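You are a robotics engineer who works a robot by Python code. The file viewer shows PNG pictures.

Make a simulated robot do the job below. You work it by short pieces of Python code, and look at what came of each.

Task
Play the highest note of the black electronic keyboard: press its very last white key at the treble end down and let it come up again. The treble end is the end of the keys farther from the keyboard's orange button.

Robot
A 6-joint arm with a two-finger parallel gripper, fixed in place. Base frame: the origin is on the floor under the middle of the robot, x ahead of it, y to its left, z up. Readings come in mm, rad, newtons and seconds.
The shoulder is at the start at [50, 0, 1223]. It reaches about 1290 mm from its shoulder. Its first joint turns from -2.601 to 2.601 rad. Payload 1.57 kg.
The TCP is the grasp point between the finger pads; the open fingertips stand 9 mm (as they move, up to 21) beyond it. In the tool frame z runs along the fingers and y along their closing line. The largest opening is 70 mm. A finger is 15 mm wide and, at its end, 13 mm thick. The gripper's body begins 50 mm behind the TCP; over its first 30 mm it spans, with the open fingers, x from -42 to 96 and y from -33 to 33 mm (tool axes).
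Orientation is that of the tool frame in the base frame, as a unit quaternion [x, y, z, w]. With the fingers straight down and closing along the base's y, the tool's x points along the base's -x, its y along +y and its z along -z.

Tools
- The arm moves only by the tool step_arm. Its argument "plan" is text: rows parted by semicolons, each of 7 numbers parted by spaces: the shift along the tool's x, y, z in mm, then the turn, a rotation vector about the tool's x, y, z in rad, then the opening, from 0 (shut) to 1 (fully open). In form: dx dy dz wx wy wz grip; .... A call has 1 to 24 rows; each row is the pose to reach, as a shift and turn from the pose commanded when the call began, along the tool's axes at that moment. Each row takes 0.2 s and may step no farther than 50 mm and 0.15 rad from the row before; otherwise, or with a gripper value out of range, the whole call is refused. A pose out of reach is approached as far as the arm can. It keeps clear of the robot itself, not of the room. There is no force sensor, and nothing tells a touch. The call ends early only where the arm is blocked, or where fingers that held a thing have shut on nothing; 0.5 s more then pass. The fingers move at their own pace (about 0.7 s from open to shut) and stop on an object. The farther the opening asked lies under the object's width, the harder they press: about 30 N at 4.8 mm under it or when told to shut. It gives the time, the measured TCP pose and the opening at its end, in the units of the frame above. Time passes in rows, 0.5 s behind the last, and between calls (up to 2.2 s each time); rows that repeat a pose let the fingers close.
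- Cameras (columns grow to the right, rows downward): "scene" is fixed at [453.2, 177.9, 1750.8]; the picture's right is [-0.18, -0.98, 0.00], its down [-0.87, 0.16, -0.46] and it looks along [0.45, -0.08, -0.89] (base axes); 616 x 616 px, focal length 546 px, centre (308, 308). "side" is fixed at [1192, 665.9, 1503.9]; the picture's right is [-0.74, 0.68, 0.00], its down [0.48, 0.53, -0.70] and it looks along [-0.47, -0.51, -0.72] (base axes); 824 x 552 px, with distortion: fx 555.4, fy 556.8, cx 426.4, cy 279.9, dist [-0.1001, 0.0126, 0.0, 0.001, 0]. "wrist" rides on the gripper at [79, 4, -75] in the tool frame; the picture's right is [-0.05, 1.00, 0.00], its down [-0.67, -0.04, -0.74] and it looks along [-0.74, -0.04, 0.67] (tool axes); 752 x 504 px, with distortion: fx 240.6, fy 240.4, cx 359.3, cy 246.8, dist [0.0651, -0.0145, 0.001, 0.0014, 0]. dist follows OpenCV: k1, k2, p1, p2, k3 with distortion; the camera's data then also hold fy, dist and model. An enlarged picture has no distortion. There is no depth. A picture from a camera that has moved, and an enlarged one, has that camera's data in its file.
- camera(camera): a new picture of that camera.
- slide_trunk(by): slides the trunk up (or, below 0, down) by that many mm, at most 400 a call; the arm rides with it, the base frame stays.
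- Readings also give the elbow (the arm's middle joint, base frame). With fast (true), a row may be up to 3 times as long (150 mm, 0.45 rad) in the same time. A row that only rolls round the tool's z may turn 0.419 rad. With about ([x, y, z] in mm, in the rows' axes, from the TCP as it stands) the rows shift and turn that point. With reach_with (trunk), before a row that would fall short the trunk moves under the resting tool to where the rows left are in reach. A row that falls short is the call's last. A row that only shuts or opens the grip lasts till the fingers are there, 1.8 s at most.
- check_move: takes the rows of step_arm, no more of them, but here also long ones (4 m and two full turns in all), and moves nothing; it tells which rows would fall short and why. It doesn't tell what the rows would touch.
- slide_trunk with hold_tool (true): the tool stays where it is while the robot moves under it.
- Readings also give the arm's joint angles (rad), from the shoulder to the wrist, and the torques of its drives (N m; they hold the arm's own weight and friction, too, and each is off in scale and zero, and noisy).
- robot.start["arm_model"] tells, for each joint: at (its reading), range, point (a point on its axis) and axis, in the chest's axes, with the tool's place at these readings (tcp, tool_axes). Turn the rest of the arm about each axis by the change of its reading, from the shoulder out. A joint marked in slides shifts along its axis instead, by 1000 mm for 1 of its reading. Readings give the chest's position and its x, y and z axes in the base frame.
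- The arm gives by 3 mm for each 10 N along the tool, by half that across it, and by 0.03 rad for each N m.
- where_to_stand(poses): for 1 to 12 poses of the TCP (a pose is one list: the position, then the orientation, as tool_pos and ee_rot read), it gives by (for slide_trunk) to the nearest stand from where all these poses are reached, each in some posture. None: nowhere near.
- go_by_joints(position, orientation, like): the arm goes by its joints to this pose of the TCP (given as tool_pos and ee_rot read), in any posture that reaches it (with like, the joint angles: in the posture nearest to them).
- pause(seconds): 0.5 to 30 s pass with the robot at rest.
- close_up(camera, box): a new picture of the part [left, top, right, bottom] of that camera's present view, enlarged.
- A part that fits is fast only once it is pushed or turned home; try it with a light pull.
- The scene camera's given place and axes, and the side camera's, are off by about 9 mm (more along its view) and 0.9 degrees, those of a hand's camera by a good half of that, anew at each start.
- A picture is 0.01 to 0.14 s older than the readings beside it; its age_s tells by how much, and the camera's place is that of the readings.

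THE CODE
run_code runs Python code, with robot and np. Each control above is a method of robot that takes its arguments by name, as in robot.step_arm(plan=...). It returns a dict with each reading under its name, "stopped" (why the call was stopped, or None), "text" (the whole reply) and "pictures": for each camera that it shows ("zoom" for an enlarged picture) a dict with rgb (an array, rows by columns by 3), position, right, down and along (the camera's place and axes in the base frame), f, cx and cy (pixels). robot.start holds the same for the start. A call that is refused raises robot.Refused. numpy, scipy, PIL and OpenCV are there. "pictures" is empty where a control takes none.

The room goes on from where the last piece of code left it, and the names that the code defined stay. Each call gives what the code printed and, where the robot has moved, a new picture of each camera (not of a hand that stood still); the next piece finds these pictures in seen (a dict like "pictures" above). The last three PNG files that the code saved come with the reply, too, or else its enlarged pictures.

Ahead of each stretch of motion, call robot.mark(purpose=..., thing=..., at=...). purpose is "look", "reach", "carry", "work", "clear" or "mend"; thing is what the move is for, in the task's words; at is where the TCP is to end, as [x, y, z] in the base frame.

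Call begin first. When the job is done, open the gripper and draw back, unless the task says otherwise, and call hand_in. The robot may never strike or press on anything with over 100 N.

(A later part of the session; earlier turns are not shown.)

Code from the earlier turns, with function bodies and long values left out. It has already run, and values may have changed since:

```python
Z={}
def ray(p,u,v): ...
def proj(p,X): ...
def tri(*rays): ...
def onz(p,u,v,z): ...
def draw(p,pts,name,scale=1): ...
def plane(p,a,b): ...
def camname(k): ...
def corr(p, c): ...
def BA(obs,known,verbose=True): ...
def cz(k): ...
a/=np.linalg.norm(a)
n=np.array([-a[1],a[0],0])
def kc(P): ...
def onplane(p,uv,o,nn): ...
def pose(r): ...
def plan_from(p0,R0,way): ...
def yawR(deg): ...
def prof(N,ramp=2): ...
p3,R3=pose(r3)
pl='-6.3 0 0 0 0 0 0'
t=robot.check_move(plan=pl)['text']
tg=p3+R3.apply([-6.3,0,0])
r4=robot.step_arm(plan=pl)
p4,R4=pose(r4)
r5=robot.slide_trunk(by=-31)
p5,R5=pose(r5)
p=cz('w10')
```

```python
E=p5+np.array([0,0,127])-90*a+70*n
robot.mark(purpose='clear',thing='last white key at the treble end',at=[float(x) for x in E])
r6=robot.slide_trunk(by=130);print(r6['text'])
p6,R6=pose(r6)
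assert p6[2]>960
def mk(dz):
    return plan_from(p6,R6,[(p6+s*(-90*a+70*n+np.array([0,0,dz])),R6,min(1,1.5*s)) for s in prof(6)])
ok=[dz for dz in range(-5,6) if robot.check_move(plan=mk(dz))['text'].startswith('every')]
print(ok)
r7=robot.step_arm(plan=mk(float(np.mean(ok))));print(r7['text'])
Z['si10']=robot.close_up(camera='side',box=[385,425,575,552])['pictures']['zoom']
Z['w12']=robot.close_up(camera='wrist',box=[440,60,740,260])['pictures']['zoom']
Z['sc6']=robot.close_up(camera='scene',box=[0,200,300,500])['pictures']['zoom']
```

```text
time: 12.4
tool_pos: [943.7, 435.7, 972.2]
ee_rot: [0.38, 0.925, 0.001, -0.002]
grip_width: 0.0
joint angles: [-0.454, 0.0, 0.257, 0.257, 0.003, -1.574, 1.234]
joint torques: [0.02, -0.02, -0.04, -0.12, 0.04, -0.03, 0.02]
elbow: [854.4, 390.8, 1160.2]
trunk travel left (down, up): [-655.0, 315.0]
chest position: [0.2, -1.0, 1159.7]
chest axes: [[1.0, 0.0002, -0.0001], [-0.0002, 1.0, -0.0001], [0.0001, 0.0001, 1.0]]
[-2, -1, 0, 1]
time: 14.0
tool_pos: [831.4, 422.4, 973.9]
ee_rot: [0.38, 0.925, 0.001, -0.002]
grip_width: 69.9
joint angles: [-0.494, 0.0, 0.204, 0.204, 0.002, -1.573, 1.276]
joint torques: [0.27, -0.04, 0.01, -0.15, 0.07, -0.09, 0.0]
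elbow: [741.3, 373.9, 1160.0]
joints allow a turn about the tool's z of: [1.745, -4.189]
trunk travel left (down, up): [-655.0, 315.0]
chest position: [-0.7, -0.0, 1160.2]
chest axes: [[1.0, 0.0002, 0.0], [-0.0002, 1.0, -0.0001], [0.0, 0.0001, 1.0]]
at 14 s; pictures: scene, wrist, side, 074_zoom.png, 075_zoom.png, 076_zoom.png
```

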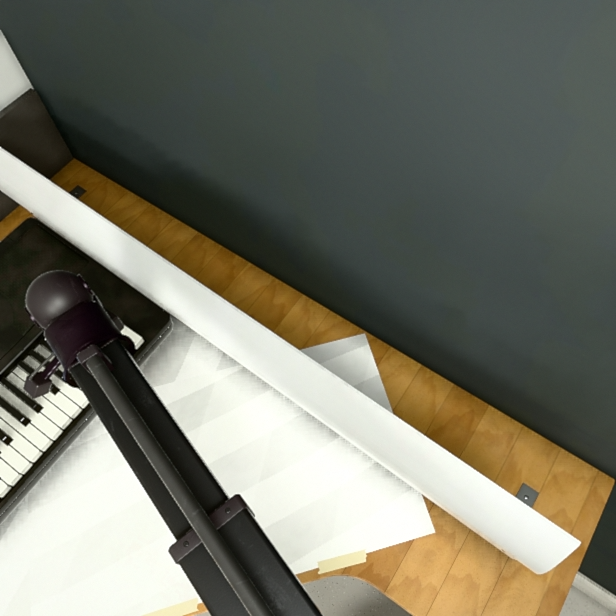

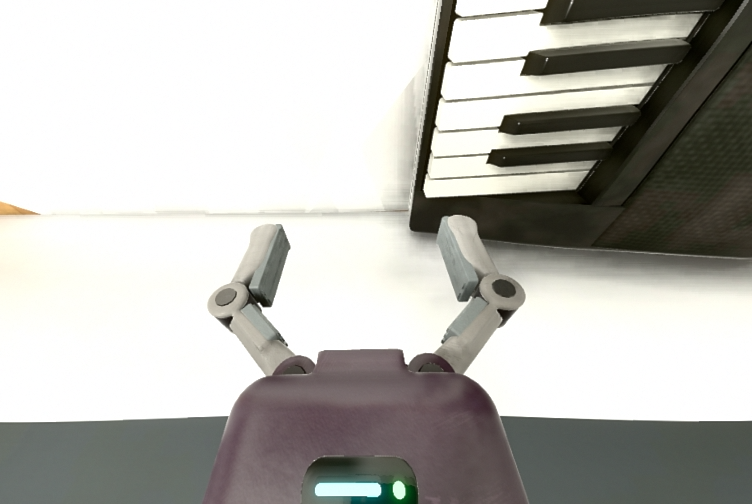

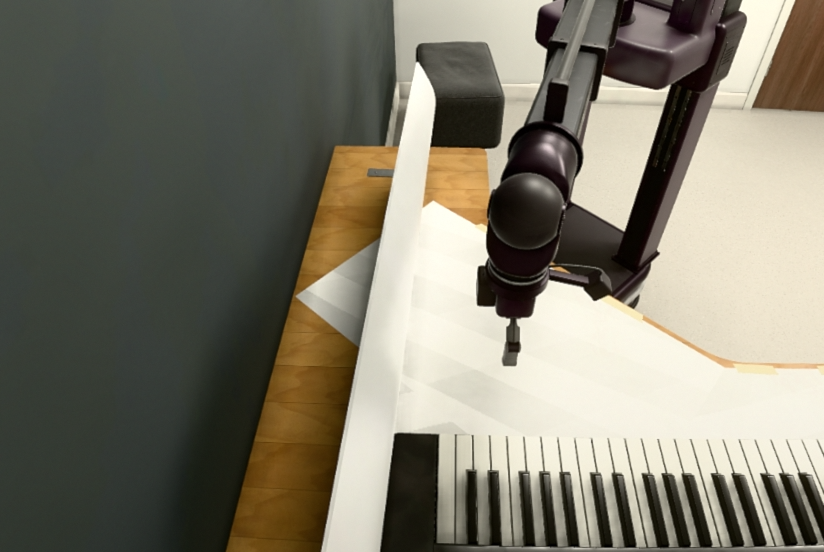

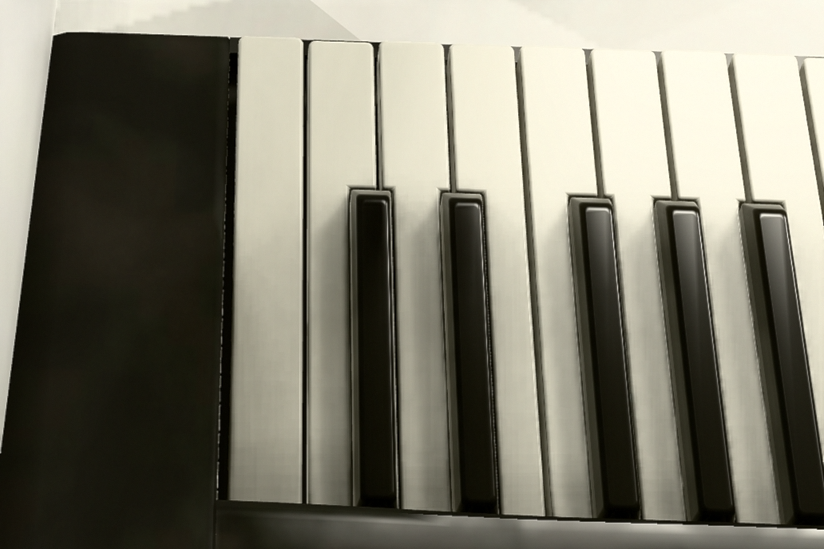

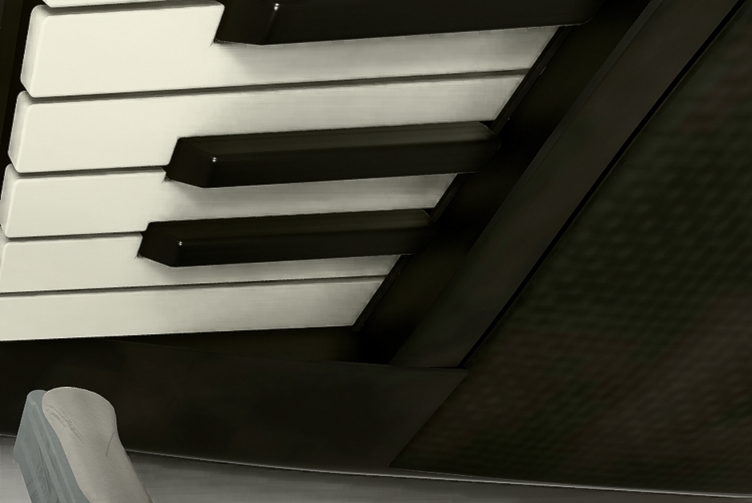

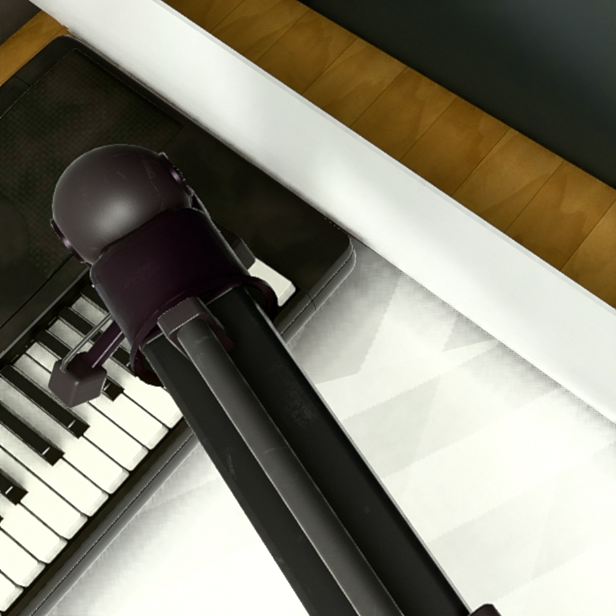

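Request:
hand_in()

```text
Handed in.
```

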